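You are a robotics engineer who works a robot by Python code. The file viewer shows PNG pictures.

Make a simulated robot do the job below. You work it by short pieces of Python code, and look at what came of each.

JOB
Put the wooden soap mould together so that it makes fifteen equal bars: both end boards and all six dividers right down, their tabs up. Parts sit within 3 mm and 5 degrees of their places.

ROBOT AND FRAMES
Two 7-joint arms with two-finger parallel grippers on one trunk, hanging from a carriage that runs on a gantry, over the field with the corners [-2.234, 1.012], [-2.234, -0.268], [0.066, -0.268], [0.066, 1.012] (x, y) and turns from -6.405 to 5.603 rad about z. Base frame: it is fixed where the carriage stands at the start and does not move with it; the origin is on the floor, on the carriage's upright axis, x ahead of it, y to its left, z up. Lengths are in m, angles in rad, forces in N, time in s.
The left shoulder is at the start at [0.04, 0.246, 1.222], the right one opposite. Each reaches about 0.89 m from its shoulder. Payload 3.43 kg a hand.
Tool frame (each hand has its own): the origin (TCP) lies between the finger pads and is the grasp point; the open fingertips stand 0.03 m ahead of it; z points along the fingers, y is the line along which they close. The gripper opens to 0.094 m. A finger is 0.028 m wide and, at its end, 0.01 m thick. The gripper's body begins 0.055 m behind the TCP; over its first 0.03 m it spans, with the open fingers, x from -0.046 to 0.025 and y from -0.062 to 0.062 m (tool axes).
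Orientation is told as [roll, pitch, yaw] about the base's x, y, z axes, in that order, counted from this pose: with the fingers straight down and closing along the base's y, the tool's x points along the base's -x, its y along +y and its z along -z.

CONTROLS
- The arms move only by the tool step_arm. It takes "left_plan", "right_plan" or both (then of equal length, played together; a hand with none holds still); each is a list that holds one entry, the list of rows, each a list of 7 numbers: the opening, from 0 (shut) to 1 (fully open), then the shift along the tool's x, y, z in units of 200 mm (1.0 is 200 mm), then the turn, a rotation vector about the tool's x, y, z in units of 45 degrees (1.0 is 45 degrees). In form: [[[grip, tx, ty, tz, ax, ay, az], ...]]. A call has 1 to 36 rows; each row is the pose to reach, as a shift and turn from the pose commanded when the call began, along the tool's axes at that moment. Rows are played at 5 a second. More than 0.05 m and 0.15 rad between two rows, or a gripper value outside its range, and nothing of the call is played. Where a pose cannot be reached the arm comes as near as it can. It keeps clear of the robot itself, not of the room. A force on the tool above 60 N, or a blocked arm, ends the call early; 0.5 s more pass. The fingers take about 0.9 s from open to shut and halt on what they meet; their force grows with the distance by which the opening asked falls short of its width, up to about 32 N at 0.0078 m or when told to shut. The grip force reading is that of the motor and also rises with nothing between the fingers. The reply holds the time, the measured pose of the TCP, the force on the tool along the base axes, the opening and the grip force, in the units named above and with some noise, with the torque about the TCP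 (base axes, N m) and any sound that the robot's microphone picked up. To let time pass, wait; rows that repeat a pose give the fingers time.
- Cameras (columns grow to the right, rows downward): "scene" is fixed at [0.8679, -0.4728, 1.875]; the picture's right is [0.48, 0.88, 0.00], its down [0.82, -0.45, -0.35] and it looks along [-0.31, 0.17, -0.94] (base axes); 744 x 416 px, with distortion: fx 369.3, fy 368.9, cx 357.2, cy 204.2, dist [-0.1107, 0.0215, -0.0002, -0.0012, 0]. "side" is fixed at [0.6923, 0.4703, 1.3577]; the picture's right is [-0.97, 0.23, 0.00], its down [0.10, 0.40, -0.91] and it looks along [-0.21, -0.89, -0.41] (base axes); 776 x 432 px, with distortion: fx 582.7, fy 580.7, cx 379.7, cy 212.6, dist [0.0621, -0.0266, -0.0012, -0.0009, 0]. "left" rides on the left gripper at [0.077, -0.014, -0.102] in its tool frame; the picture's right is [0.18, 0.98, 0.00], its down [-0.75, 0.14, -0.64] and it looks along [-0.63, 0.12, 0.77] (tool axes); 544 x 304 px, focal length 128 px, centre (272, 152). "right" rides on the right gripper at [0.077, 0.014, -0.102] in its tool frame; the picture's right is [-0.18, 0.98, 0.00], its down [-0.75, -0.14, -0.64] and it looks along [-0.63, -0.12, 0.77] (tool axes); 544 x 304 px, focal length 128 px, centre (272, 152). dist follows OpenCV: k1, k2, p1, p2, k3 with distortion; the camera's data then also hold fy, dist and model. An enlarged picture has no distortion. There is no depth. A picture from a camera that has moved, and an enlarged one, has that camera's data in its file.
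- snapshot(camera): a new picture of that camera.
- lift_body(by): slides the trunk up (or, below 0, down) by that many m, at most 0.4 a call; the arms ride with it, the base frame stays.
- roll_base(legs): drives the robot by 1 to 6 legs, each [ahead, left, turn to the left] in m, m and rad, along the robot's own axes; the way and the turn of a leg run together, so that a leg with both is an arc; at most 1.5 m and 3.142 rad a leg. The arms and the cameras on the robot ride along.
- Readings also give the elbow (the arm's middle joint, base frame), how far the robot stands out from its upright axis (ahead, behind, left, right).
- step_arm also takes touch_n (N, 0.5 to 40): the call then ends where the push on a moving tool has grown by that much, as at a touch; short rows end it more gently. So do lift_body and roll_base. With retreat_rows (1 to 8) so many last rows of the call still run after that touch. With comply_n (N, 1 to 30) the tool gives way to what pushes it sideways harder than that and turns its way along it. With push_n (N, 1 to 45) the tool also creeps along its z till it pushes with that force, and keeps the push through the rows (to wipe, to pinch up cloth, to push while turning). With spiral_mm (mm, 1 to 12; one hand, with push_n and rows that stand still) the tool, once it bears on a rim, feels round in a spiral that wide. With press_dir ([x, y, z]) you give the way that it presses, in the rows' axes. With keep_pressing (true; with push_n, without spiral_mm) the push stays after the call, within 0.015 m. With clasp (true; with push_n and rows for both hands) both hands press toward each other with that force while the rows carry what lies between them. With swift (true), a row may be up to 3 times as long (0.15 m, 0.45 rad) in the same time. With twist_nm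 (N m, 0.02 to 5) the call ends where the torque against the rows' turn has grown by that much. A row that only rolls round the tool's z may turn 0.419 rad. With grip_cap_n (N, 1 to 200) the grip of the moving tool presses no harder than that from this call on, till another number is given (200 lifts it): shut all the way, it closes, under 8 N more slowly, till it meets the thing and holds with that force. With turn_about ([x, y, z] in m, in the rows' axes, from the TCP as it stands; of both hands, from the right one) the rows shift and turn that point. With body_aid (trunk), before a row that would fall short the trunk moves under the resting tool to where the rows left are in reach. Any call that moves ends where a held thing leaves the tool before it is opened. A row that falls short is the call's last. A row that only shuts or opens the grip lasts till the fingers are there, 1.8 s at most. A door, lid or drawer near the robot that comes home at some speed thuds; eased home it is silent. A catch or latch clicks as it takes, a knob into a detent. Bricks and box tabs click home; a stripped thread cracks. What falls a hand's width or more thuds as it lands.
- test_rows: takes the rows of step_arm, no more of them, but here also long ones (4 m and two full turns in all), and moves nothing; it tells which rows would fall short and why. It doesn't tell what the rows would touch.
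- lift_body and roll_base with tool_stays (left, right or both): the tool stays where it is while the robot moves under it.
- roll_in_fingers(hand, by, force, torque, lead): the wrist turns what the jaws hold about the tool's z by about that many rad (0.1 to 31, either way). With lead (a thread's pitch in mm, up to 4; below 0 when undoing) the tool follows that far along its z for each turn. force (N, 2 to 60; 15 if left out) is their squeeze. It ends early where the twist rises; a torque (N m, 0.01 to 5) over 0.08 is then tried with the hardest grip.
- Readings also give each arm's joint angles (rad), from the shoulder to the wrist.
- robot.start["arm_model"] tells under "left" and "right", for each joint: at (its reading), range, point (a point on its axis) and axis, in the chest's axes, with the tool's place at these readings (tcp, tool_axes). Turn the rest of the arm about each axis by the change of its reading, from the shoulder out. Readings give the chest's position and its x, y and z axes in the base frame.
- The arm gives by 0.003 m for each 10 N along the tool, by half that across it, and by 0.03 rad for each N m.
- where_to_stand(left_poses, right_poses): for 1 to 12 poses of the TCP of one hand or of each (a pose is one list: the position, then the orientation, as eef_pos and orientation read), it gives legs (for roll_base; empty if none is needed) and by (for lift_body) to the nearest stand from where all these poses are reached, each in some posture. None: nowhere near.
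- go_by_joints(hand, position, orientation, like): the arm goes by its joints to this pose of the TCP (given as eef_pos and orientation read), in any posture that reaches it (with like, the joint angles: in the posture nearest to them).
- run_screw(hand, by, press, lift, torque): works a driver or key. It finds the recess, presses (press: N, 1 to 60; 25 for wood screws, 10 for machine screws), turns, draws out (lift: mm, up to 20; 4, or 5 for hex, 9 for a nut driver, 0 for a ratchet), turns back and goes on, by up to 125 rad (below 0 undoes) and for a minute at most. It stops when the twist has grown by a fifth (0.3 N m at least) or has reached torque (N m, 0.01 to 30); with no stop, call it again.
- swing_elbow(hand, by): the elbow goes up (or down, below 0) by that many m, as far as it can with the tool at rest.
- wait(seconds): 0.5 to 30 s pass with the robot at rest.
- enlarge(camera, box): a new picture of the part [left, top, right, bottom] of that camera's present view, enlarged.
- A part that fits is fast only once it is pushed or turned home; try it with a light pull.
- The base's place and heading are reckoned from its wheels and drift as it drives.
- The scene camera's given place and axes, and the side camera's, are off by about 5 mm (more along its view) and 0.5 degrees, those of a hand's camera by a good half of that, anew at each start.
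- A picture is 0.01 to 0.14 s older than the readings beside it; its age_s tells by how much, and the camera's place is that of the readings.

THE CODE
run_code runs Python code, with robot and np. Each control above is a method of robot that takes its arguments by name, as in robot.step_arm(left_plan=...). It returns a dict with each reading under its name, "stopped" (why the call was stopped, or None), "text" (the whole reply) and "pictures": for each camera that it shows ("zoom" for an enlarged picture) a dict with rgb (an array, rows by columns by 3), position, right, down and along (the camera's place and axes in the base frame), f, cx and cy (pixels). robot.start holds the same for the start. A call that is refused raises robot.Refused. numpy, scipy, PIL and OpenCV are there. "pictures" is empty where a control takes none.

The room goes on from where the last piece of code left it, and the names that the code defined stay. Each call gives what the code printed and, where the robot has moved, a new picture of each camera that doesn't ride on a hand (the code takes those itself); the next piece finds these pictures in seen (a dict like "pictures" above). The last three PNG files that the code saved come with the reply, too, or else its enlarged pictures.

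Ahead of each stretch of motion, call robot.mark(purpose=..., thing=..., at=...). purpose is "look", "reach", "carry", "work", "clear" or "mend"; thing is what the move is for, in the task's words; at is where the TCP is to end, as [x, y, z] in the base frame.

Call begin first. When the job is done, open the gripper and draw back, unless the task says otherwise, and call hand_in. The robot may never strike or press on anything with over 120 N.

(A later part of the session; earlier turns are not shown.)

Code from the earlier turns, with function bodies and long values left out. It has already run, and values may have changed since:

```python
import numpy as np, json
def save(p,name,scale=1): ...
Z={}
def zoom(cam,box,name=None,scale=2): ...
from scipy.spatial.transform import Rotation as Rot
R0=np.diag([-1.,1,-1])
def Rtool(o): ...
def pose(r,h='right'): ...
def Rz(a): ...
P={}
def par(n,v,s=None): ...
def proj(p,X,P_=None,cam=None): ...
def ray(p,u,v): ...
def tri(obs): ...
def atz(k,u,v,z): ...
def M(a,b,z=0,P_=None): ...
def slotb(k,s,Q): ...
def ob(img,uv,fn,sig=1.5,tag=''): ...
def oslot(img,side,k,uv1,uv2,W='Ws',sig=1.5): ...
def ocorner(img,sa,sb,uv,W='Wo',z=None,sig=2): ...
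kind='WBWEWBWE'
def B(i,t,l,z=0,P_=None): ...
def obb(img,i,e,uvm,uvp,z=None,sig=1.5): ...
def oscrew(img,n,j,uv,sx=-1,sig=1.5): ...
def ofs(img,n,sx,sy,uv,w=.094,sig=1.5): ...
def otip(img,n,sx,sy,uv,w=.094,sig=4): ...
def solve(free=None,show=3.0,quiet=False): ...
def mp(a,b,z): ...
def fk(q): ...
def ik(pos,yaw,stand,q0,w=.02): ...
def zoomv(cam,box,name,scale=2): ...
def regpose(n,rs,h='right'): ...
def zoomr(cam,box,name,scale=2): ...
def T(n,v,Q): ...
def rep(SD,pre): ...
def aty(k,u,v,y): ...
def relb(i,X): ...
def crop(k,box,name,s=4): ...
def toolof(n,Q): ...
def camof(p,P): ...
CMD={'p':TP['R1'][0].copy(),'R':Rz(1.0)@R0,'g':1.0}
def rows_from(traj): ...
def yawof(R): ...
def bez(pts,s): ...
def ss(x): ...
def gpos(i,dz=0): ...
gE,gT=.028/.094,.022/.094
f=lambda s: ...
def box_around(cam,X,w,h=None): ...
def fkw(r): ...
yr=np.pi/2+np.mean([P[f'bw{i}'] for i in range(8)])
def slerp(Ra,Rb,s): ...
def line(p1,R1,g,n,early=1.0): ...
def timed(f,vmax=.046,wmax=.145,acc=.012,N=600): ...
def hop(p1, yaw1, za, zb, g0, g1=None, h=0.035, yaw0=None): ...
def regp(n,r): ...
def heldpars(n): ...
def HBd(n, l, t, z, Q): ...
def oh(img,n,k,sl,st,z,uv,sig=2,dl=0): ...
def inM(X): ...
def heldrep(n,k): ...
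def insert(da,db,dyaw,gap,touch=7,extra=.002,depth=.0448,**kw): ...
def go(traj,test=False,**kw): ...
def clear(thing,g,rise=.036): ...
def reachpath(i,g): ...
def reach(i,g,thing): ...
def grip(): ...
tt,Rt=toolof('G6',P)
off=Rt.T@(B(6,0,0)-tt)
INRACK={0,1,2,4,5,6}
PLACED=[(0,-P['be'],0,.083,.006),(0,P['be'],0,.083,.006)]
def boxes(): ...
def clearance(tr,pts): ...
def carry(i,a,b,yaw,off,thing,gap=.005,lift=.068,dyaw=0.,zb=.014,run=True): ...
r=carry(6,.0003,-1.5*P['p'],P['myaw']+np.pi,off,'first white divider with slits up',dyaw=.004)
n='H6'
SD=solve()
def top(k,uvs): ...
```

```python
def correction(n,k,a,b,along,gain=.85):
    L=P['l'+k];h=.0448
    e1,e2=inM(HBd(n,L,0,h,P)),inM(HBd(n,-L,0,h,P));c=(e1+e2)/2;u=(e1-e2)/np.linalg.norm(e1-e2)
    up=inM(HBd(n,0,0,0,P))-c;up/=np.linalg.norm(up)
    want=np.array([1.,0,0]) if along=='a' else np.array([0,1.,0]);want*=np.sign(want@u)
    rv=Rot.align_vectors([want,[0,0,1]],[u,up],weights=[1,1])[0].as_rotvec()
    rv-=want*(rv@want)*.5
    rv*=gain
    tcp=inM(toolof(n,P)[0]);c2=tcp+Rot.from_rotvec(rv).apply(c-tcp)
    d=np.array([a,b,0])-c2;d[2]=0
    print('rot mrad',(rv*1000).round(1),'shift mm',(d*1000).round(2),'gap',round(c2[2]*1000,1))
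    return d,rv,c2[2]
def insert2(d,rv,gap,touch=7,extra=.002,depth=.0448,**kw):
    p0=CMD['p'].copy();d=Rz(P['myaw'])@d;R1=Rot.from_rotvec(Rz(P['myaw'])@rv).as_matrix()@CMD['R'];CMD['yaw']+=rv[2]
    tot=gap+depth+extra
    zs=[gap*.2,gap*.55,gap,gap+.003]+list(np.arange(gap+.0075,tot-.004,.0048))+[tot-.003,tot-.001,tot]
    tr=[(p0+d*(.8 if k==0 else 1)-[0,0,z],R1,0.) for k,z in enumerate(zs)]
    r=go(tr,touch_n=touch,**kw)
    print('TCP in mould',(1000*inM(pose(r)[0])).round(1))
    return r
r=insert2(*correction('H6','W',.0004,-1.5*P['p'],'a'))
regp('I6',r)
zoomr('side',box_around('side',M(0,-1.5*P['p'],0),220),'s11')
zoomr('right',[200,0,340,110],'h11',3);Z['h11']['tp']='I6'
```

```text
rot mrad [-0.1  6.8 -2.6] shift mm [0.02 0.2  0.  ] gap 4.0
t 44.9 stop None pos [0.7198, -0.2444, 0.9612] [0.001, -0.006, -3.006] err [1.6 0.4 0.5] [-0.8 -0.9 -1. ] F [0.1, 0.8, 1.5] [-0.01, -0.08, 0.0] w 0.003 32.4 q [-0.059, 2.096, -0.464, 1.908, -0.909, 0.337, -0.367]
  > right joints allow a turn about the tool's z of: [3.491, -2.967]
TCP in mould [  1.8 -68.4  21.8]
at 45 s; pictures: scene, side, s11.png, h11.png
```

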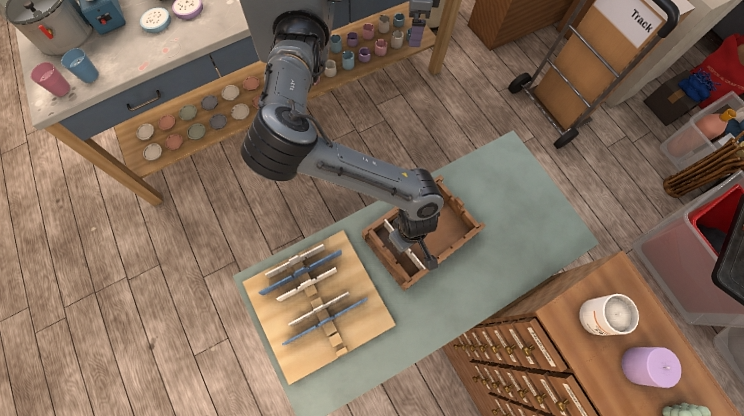

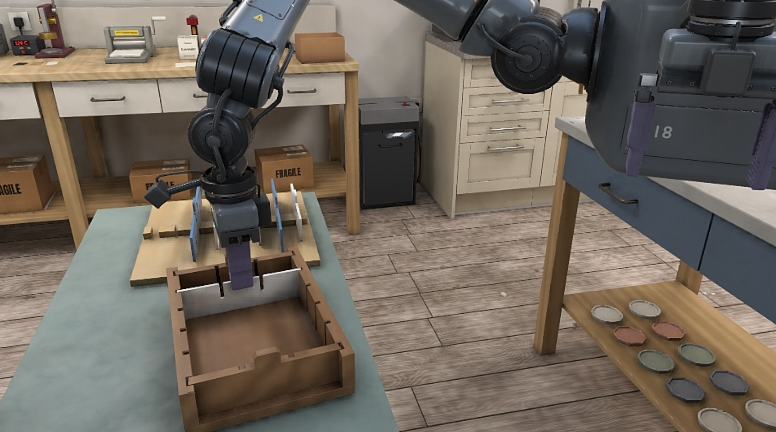

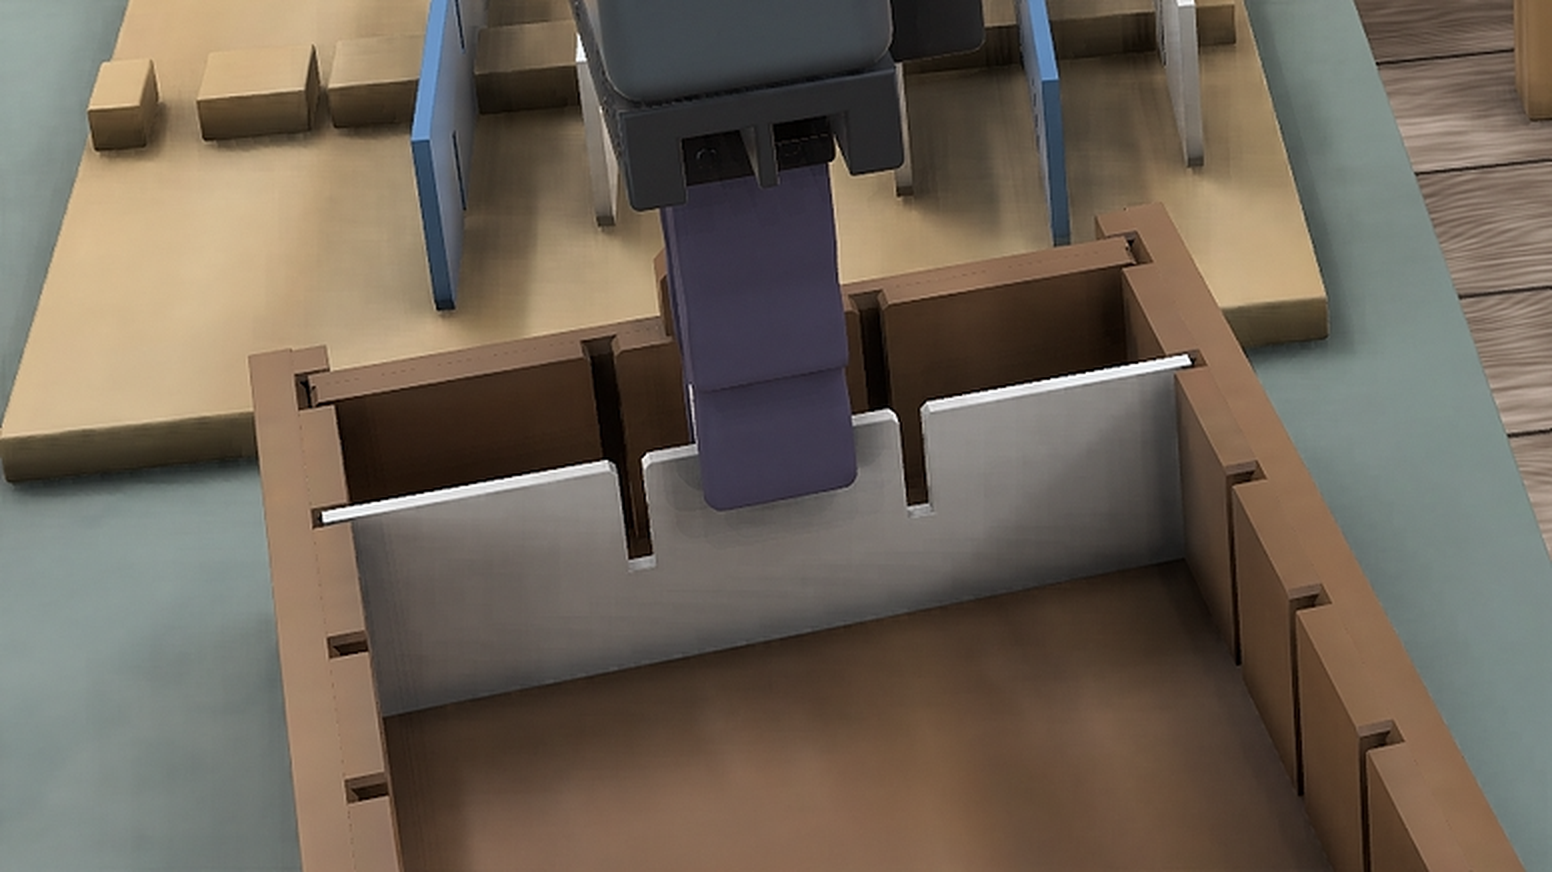

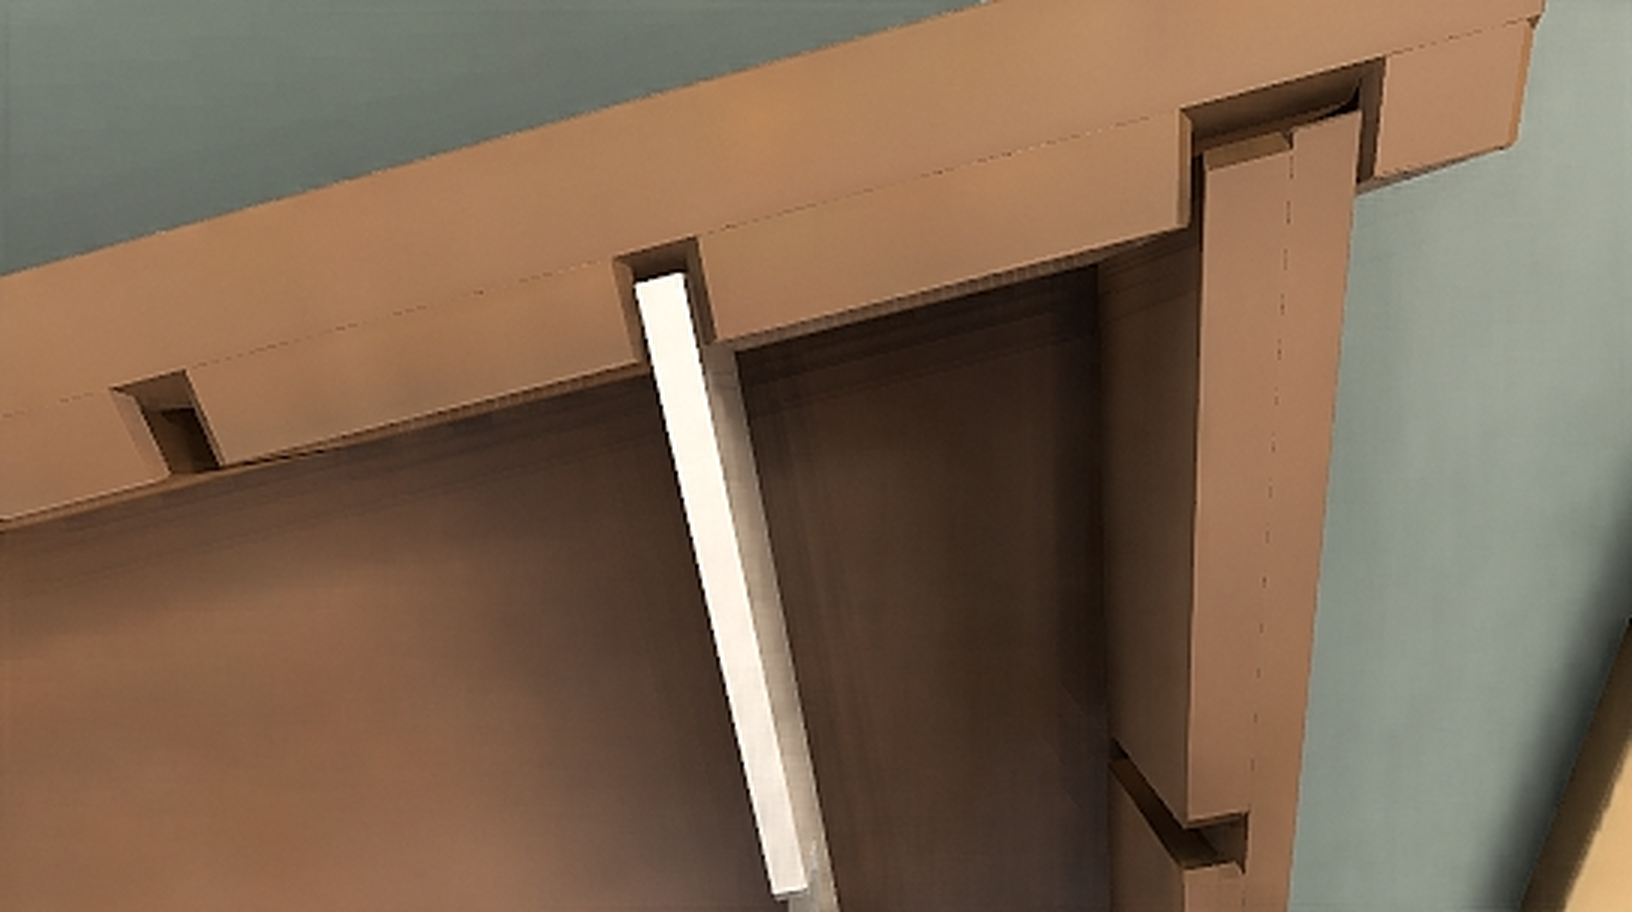

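```python
PLACED.append((0,-1.5*P['p'],0,.083,.002))
def fetch(i,name,prev,a,b,yaw,dyaw):
    r=clear(prev,gT,rise=.038)
    assert not r['stopped'] and r['right_gripper_width']>.016
    r=reach(i,gT,name);regp(f'G{i}',r)
    e=pose(r)[0]-gpos(i);assert not r['stopped'] and abs(e).max()<.0025,e
    zoomr('right',[200,0,340,150],f'hg{i}',1)
    r2=grip();assert .0005<r2['right_gripper_width']<.006
    pm=(pose(r)[0]+pose(r2)[0]+gpos(i))/3
    off=(Rz(yr)@R0).T@(B(i,0,0)-pm);print('off',off)
    r=carry(i,a,b,yaw,off,name,dyaw=dyaw);regp(f'H{i}',r);heldpars(f'H{i}');return r
r=fetch(2,'second white divider with slits up','first white divider with slits up',.0004,1.5*P['p'],P['myaw']+np.pi,.003)
zoomr('side',box_around('side',M(0,1.5*P['p'],.04),270),'s12')
zoomr('scene',box_around('scene',M(0,1.5*P['p'],.04),124),'c12')
zoomr('right',[200,0,340,110],'h12',3);Z['h12']['tp']='H2'
```

```text
t 46.8 stop None pos [0.7181, -0.2462, 0.9983] [0.001, -0.004, -3.006] err [-0.1 -1.4 -0.4] [-0.5 -2.9 -1. ] F [0.2, 0.4, -0.4] [-0.01, -0.02, 0.01] w 0.0219 0.0 q [0.005, 2.161, -0.466, 1.923, -0.946, 0.41, -0.368]
  > right joints allow a turn about the tool's z of: [3.491, -2.793]
t 50.8 stop None pos [0.6886, -0.5148, 0.9577] [0.002, -0.005, 1.566] err [ 1.2  0.3 -1.5] [ 5.  2. -1.] F [-1.0, 0.2, 0.1] [0.03, 0.0, 0.0] w 0.0219 0.0 q [0.705, 2.311, -1.457, 1.85, -0.859, 0.372, 0.717]
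  > right joints allow a turn about the tool's z of: [2.443, -4.363]
t 51.8 stop None pos [0.6886, -0.5149, 0.9578] [0.002, -0.005, 1.566] err [ 1.2  0.2 -1.4] [ 5.  2. -1.] F [0.8, -1.4, 0.2] [0.0, -0.02, 0.0] w 0.0032 31.7 q [0.705, 2.311, -1.457, 1.85, -0.859, 0.372, 0.717]
  > right joints allow a turn about the tool's z of: [2.443, -4.363]
off [0.00017478 0.00081973 0.02193481]
clearance mm [33, 33, 33, 33, 40, 47, 45, 45, 46, 36, 30, 29, 28, 34, 38, 34, 29, 20, 9, 5]
t 56.1 stop None pos [0.701, -0.1076, 1.0102] [0.003, 0.001, -3.006] err [ 1.3  0.9 -0.9] [-2.8 -1.4 -2.9] F [0.5, -0.5, 0.1] [0.0, -0.01, 0.0] w 0.0031 31.6 q [-0.443, 2.321, 0.007, 1.852, -0.855, 0.49, -0.056]
  > right joints allow a turn about the tool's z of: [3.142, -2.967]
at 56 s; pictures: scene, side, s12.png, c12.png, h12.png
```

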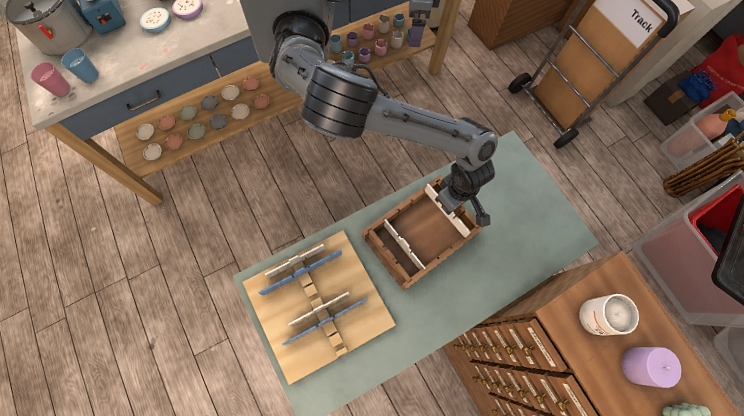

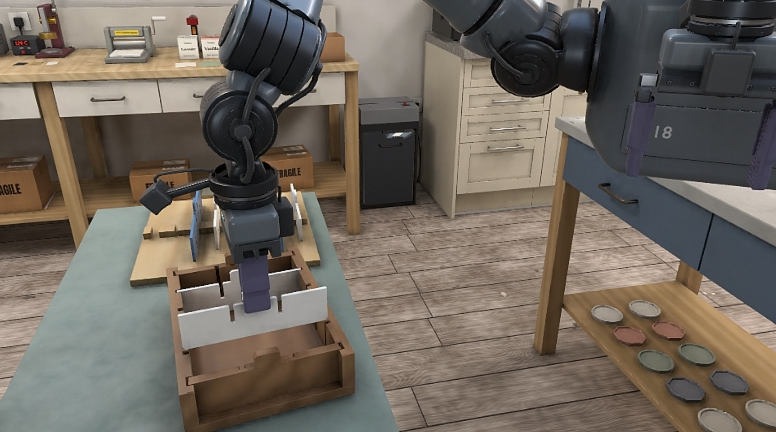

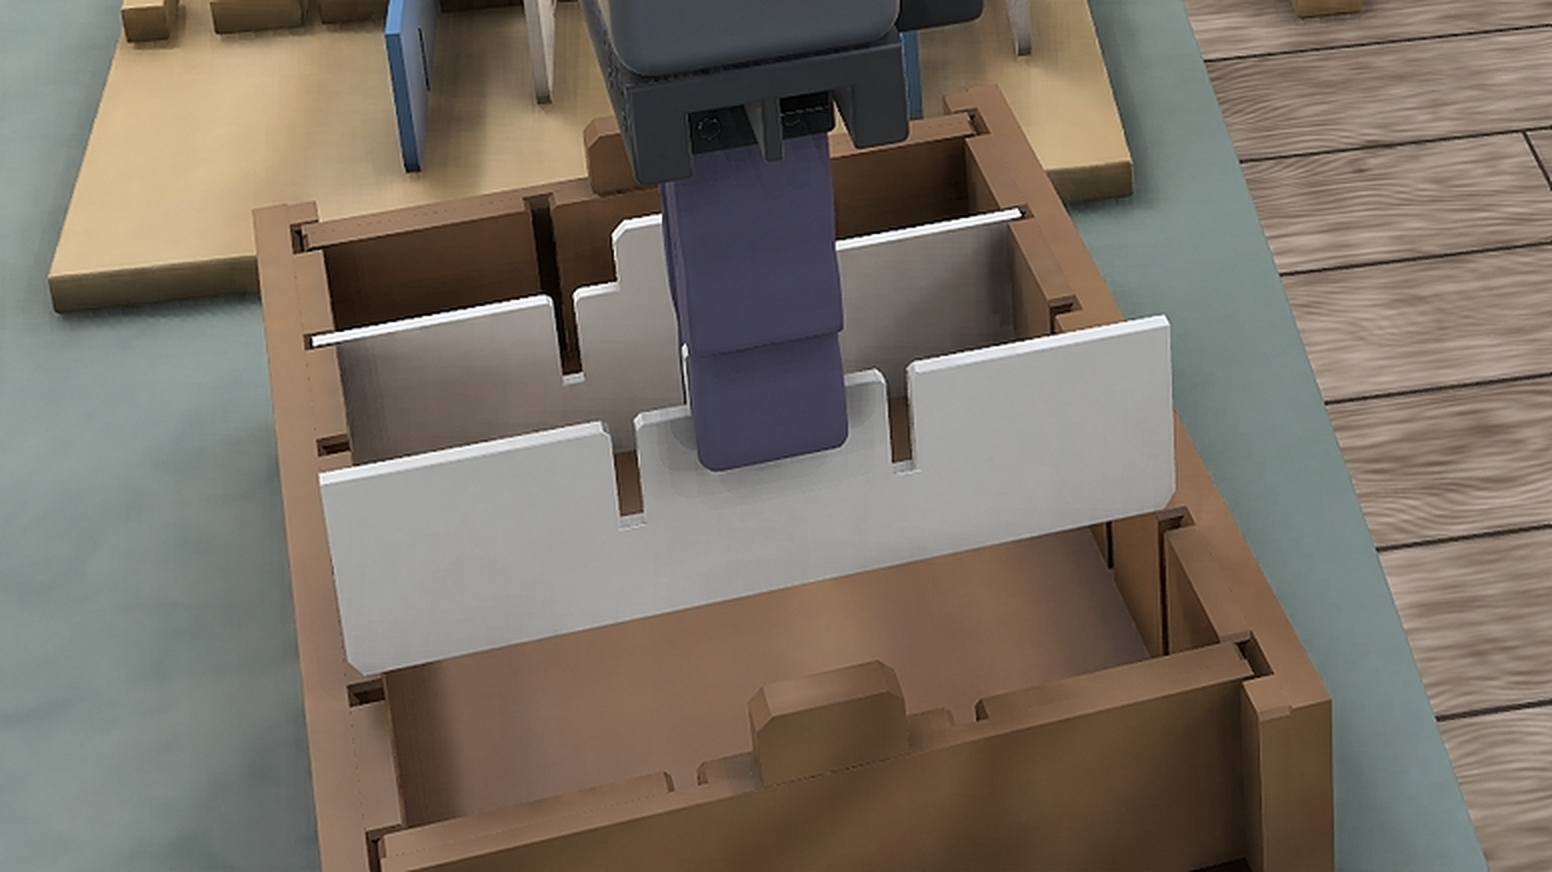

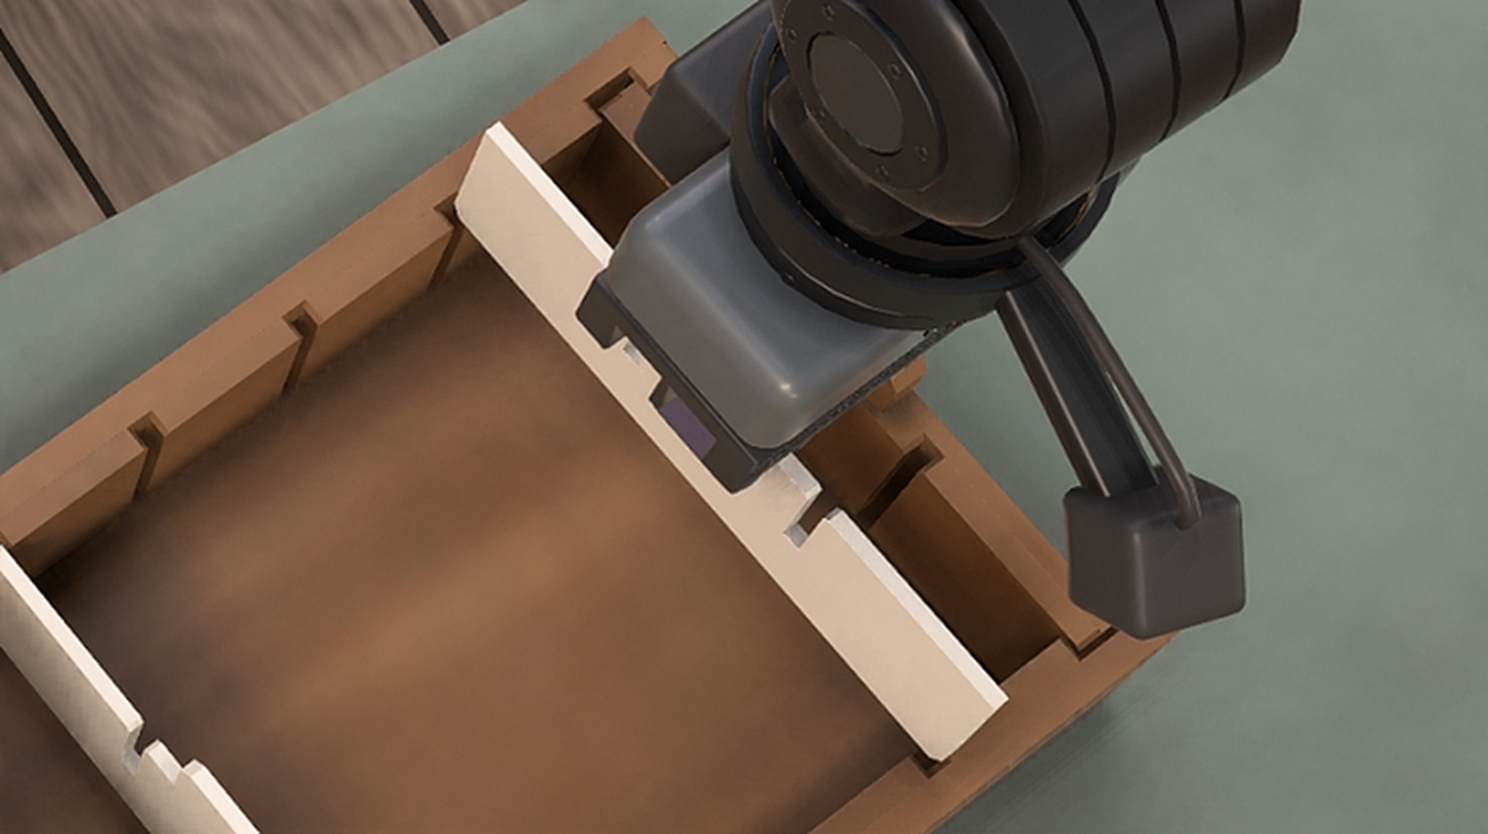

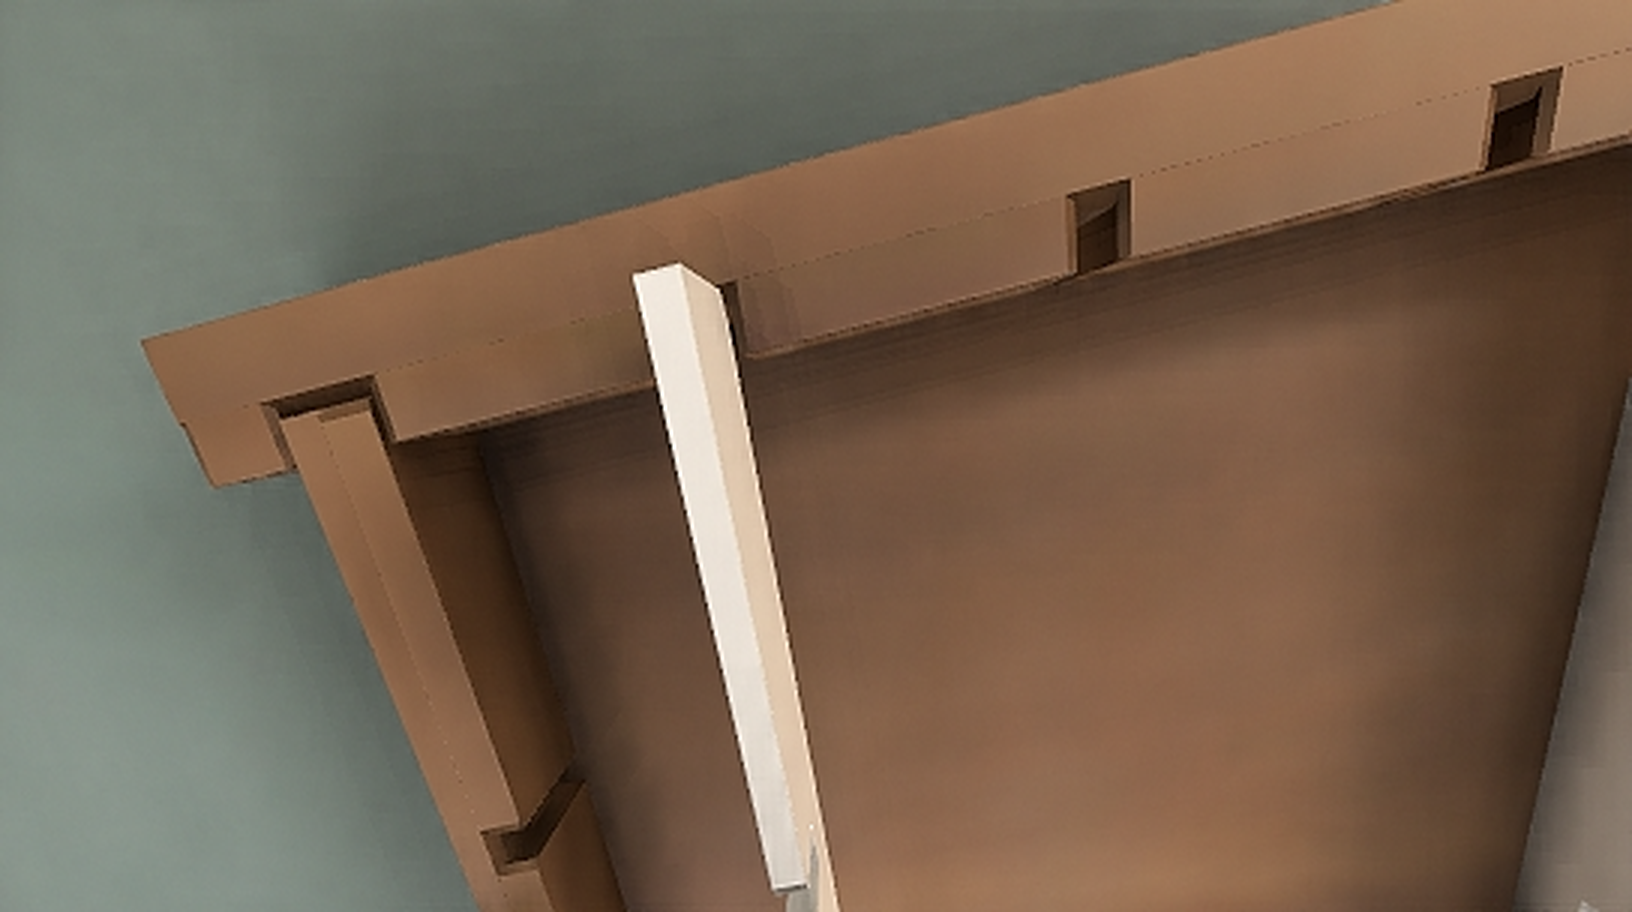

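```python
def whiteobs(n,s,c,h,S,C,H):
    for (sl,st),uv in zip(((1,-1),(-1,-1),(1,1),(-1,1)),S[:4]): oh(s,n,'W',sl,st,0,uv)
    oh(s,n,'W',1,-1,'b',S[4],2.5,dl=.003);oh(s,n,'W',-1,-1,'b',S[5],2.5,dl=.003);oh(s,n,'W',1,-1,.0418,S[6],2.5);oh(s,n,'W',-1,-1,.0418,S[7],2.5)
    for (sl,st),uv in zip(((-1,1),(-1,-1),(1,1),(1,-1)),C):
        if uv: oh(c,n,'W',sl,st,0,uv)
    oh(h,n,'W',1,-1,0,H[0]);oh(h,n,'W',1,1,0,H[1]);oh(h,n,'W',1,1,.0418,H[2],3)
n='H2'
whiteobs(n,'s12','c12','h12',[(320,486),(1169,325),(319,475),(1165,315),(365,675),(1163,509),(348,661),(1175,493)],[(486,131),(500,120),(994,711),(1009,699)],[(633,275),(680,263),(721,290)])
oh('h12',n,'W',1,-1,0,(775,888),3,dl=.0833-.0303)
ocorner('h12',1,1,(141,343));oslot('h12',1,5,(374,375),(260,402));oslot('h12',1,4,(736,282),None);oslot('h12',1,3,(1131,180),(1067,196));oslot('h12',1,2,(1563,67),(1492,86))
ocorner('c12',-1,1,(643,16));ocorner('s12',1,-1,(252,209));ocorner('s12',-1,1,(1331,700))
SD=solve();rep(SD,('m','H2'))
heldrep(n,'W');print(toolof(n,P)[0],CMD['p'],Rot.from_matrix(toolof(n,P)[1]@CMD['R'].T).as_rotvec())
print('E+ grooves',np.array(top('h12',[(479,832),(498,874)])),np.array(top('c12',[(924,437),(945,459)])))
print('W1 ends',np.array(top('s12',[(312,347),(1023,217)])))
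corr=correction(n,'W',.0006,1.5*P['p'],'a')
```

```text
rms 0.5848047397385164
mx=708.9±0.3; my=-176.7±0.3; mz=939.3±0.3; myaw=135.4±1.0; H2_t0=-0.9±0.4; H2_r0=0.4±1.4; H2_t1=-0.6±0.4; H2_r1=-0.2±1.4; H2_t2=0.8±0.3; H2_r2=-1.2±0.9; H2_h0=0.6±0.1; H2_w0=-0.5±3.5; H2_h1=0.1±0.2; H2_w1=3.7±2.3; H2_h2=-0.4±0.4; H2_w2=0.7±1.8
bottom end 1 [84.71 68.61  5.5 ] top [84.49 68.75 50.07]
bottom end -1 [-81.91  68.9    4.66] top [-82.13  69.03  49.24]
[ 0.70014447 -0.10822505  1.01104462] [ 0.69969803 -0.10852303  1.01110586] [-0.00241768 -0.0016361  -0.00415535]
E+ grooves [[ 31.4 120.2]
 [ 24.6 119.8]] [[ 25.1 119.2]
 [ 31.9 119.4]]
W1 ends [[ 84.1 -66.4]
 [-83.1 -66.6]]
rot mrad [1.3 4.2 1.5] shift mm [-0.52  0.08  0.  ] gap 4.9
at 56 s; pictures: none, as the robot has not moved
```

```python
r=insert2(*correction('H2','W',.0006,1.5*P['p'],'a'))
regp('I2',r)
zoomr('side',box_around('side',M(0,1.5*P['p'],0),260),'s13')
zoomr('right',[200,0,340,110],'h13',3);Z['h13']['tp']='I2'
```

```text
rot mrad [1.3 4.2 1.5] shift mm [-0.52  0.08  0.  ] gap 4.9
t 59.3 stop None pos [0.7007, -0.1083, 0.9631] [-0.001, -0.005, -3.002] err [1.5 0.2 3.6] [-0.4  0.7 -0.4] F [-1.4, -0.7, 6.3] [-0.05, 0.02, -0.04] w 0.0031 31.5 q [-0.569, 2.283, 0.03, 1.838, -0.789, 0.41, -0.049]
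  > right joints allow a turn about the tool's z of: [3.142, -3.142]
TCP in mould [ 1.1 68.9 23.8]
at 59 s; pictures: scene, side, s13.png, h13.png
```

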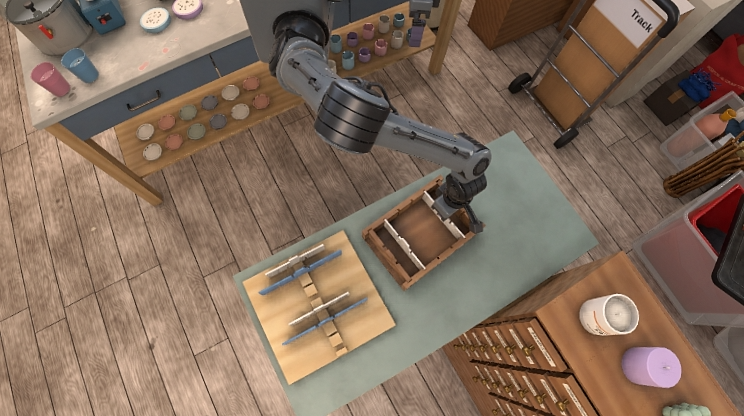

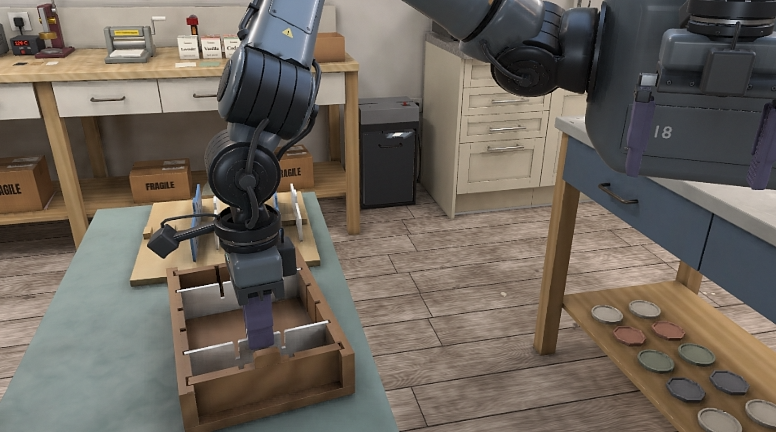

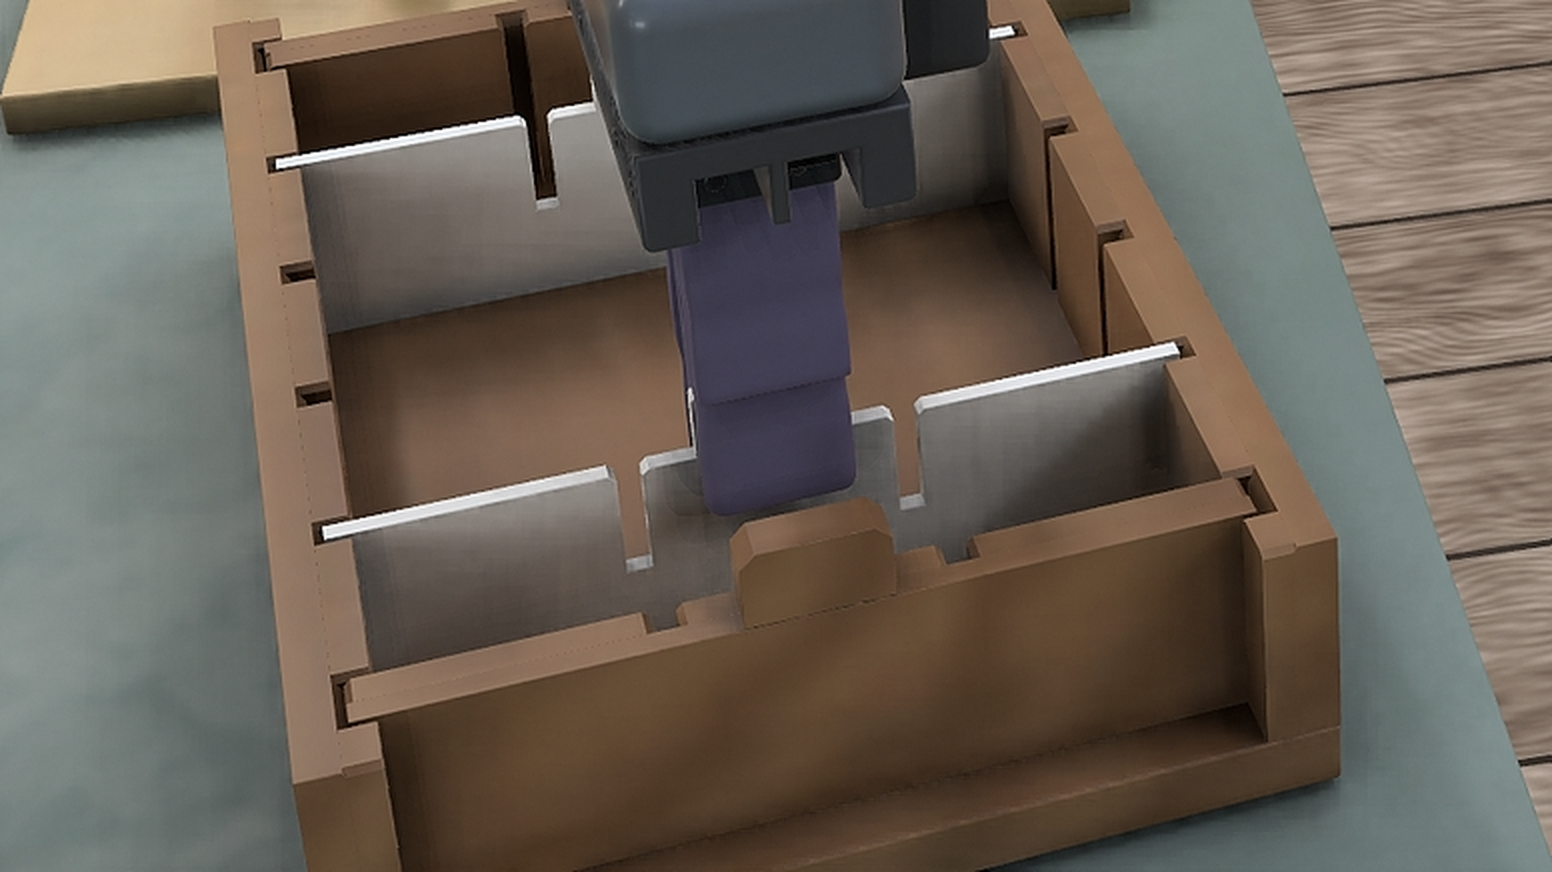

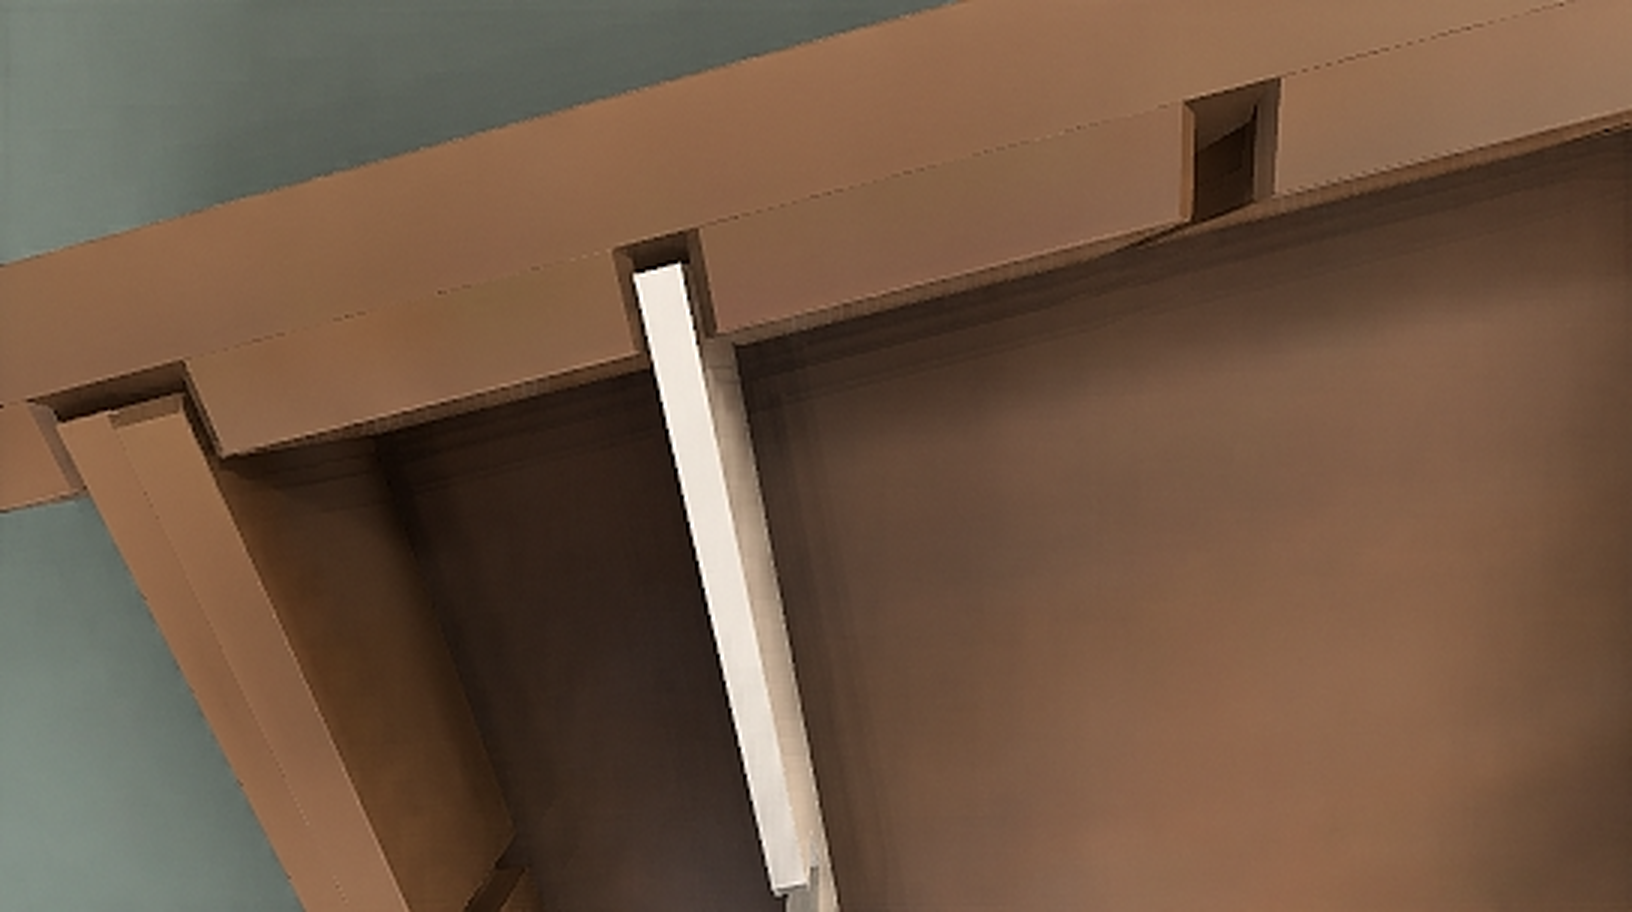

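```python
PLACED.append((0,1.5*P['p'],0,.083,.002))
r=fetch(1,'first blue divider','second white divider with slits up',-.0263,0,P['myaw']+np.pi/2,.001)
zoomr('side',box_around('side',M(-.027,0,.025),300),'s14')
zoomr('scene',box_around('scene',M(-.027,0,.03),135),'c14')
zoomr('right',[190,0,350,110],'h14',3);Z['h14']['tp']='H1'
```

```text
t 61.4 stop None pos [0.7003, -0.1076, 0.9986] [-0.001, -0.003, -3.002] err [1.1 0.9 1.1] [-0.1 -1.3 -0.4] F [-0.3, -0.5, 0.9] [-0.02, 0.0, 0.0] w 0.0223 0.0 q [-0.473, 2.306, 0.014, 1.85, -0.841, 0.471, -0.059]
  > right joints allow a turn about the tool's z of: [3.142, -2.967]
t 65.4 stop None pos [0.6528, -0.5145, 0.958] [-0.003, -0.003, 1.568] err [ 0.3  0.4 -1.2] [ 3. -3.  1.] F [-0.7, 0.3, -0.2] [0.0, -0.01, -0.01] w 0.0223 0.1 q [0.698, 2.393, -1.506, 1.977, -0.792, 0.332, 0.747]
  > right joints allow a turn about the tool's z of: [2.443, -4.189]
t 66.2 stop None pos [0.6525, -0.5146, 0.958] [-0.001, -0.003, 1.568] err [-0.   0.3 -1.2] [ 3. -1.  1.] F [-1.4, 0.2, 0.4] [0.03, 0.07, 0.02] w 0.0032 31.7 q [0.698, 2.393, -1.506, 1.977, -0.792, 0.332, 0.747]
  > right joints allow a turn about the tool's z of: [2.443, -4.189]
off [2.05163469e-04 7.84594823e-05 2.22092663e-02]
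clearance mm [33, 33, 33, 33, 42, 43, 46, 47, 45, 37, 28, 21, 13, 9, 5]
t 69.6 stop None pos [0.6835, -0.1798, 1.0098] [-0.003, 0.0, 1.703] err [ 0.7  0.2 -1.5] [ 0.4 -3.  -4.2] F [-1.0, -1.1, -1.1] [-0.01, 0.02, 0.04] w 0.003 31.7 q [-0.103, 2.051, -0.127, 1.988, -1.152, 0.337, 1.351]
  > right joints allow a turn about the tool's z of: [1.571, -4.538]
at 70 s; pictures: scene, side, s14.png, c14.png, h14.png
```

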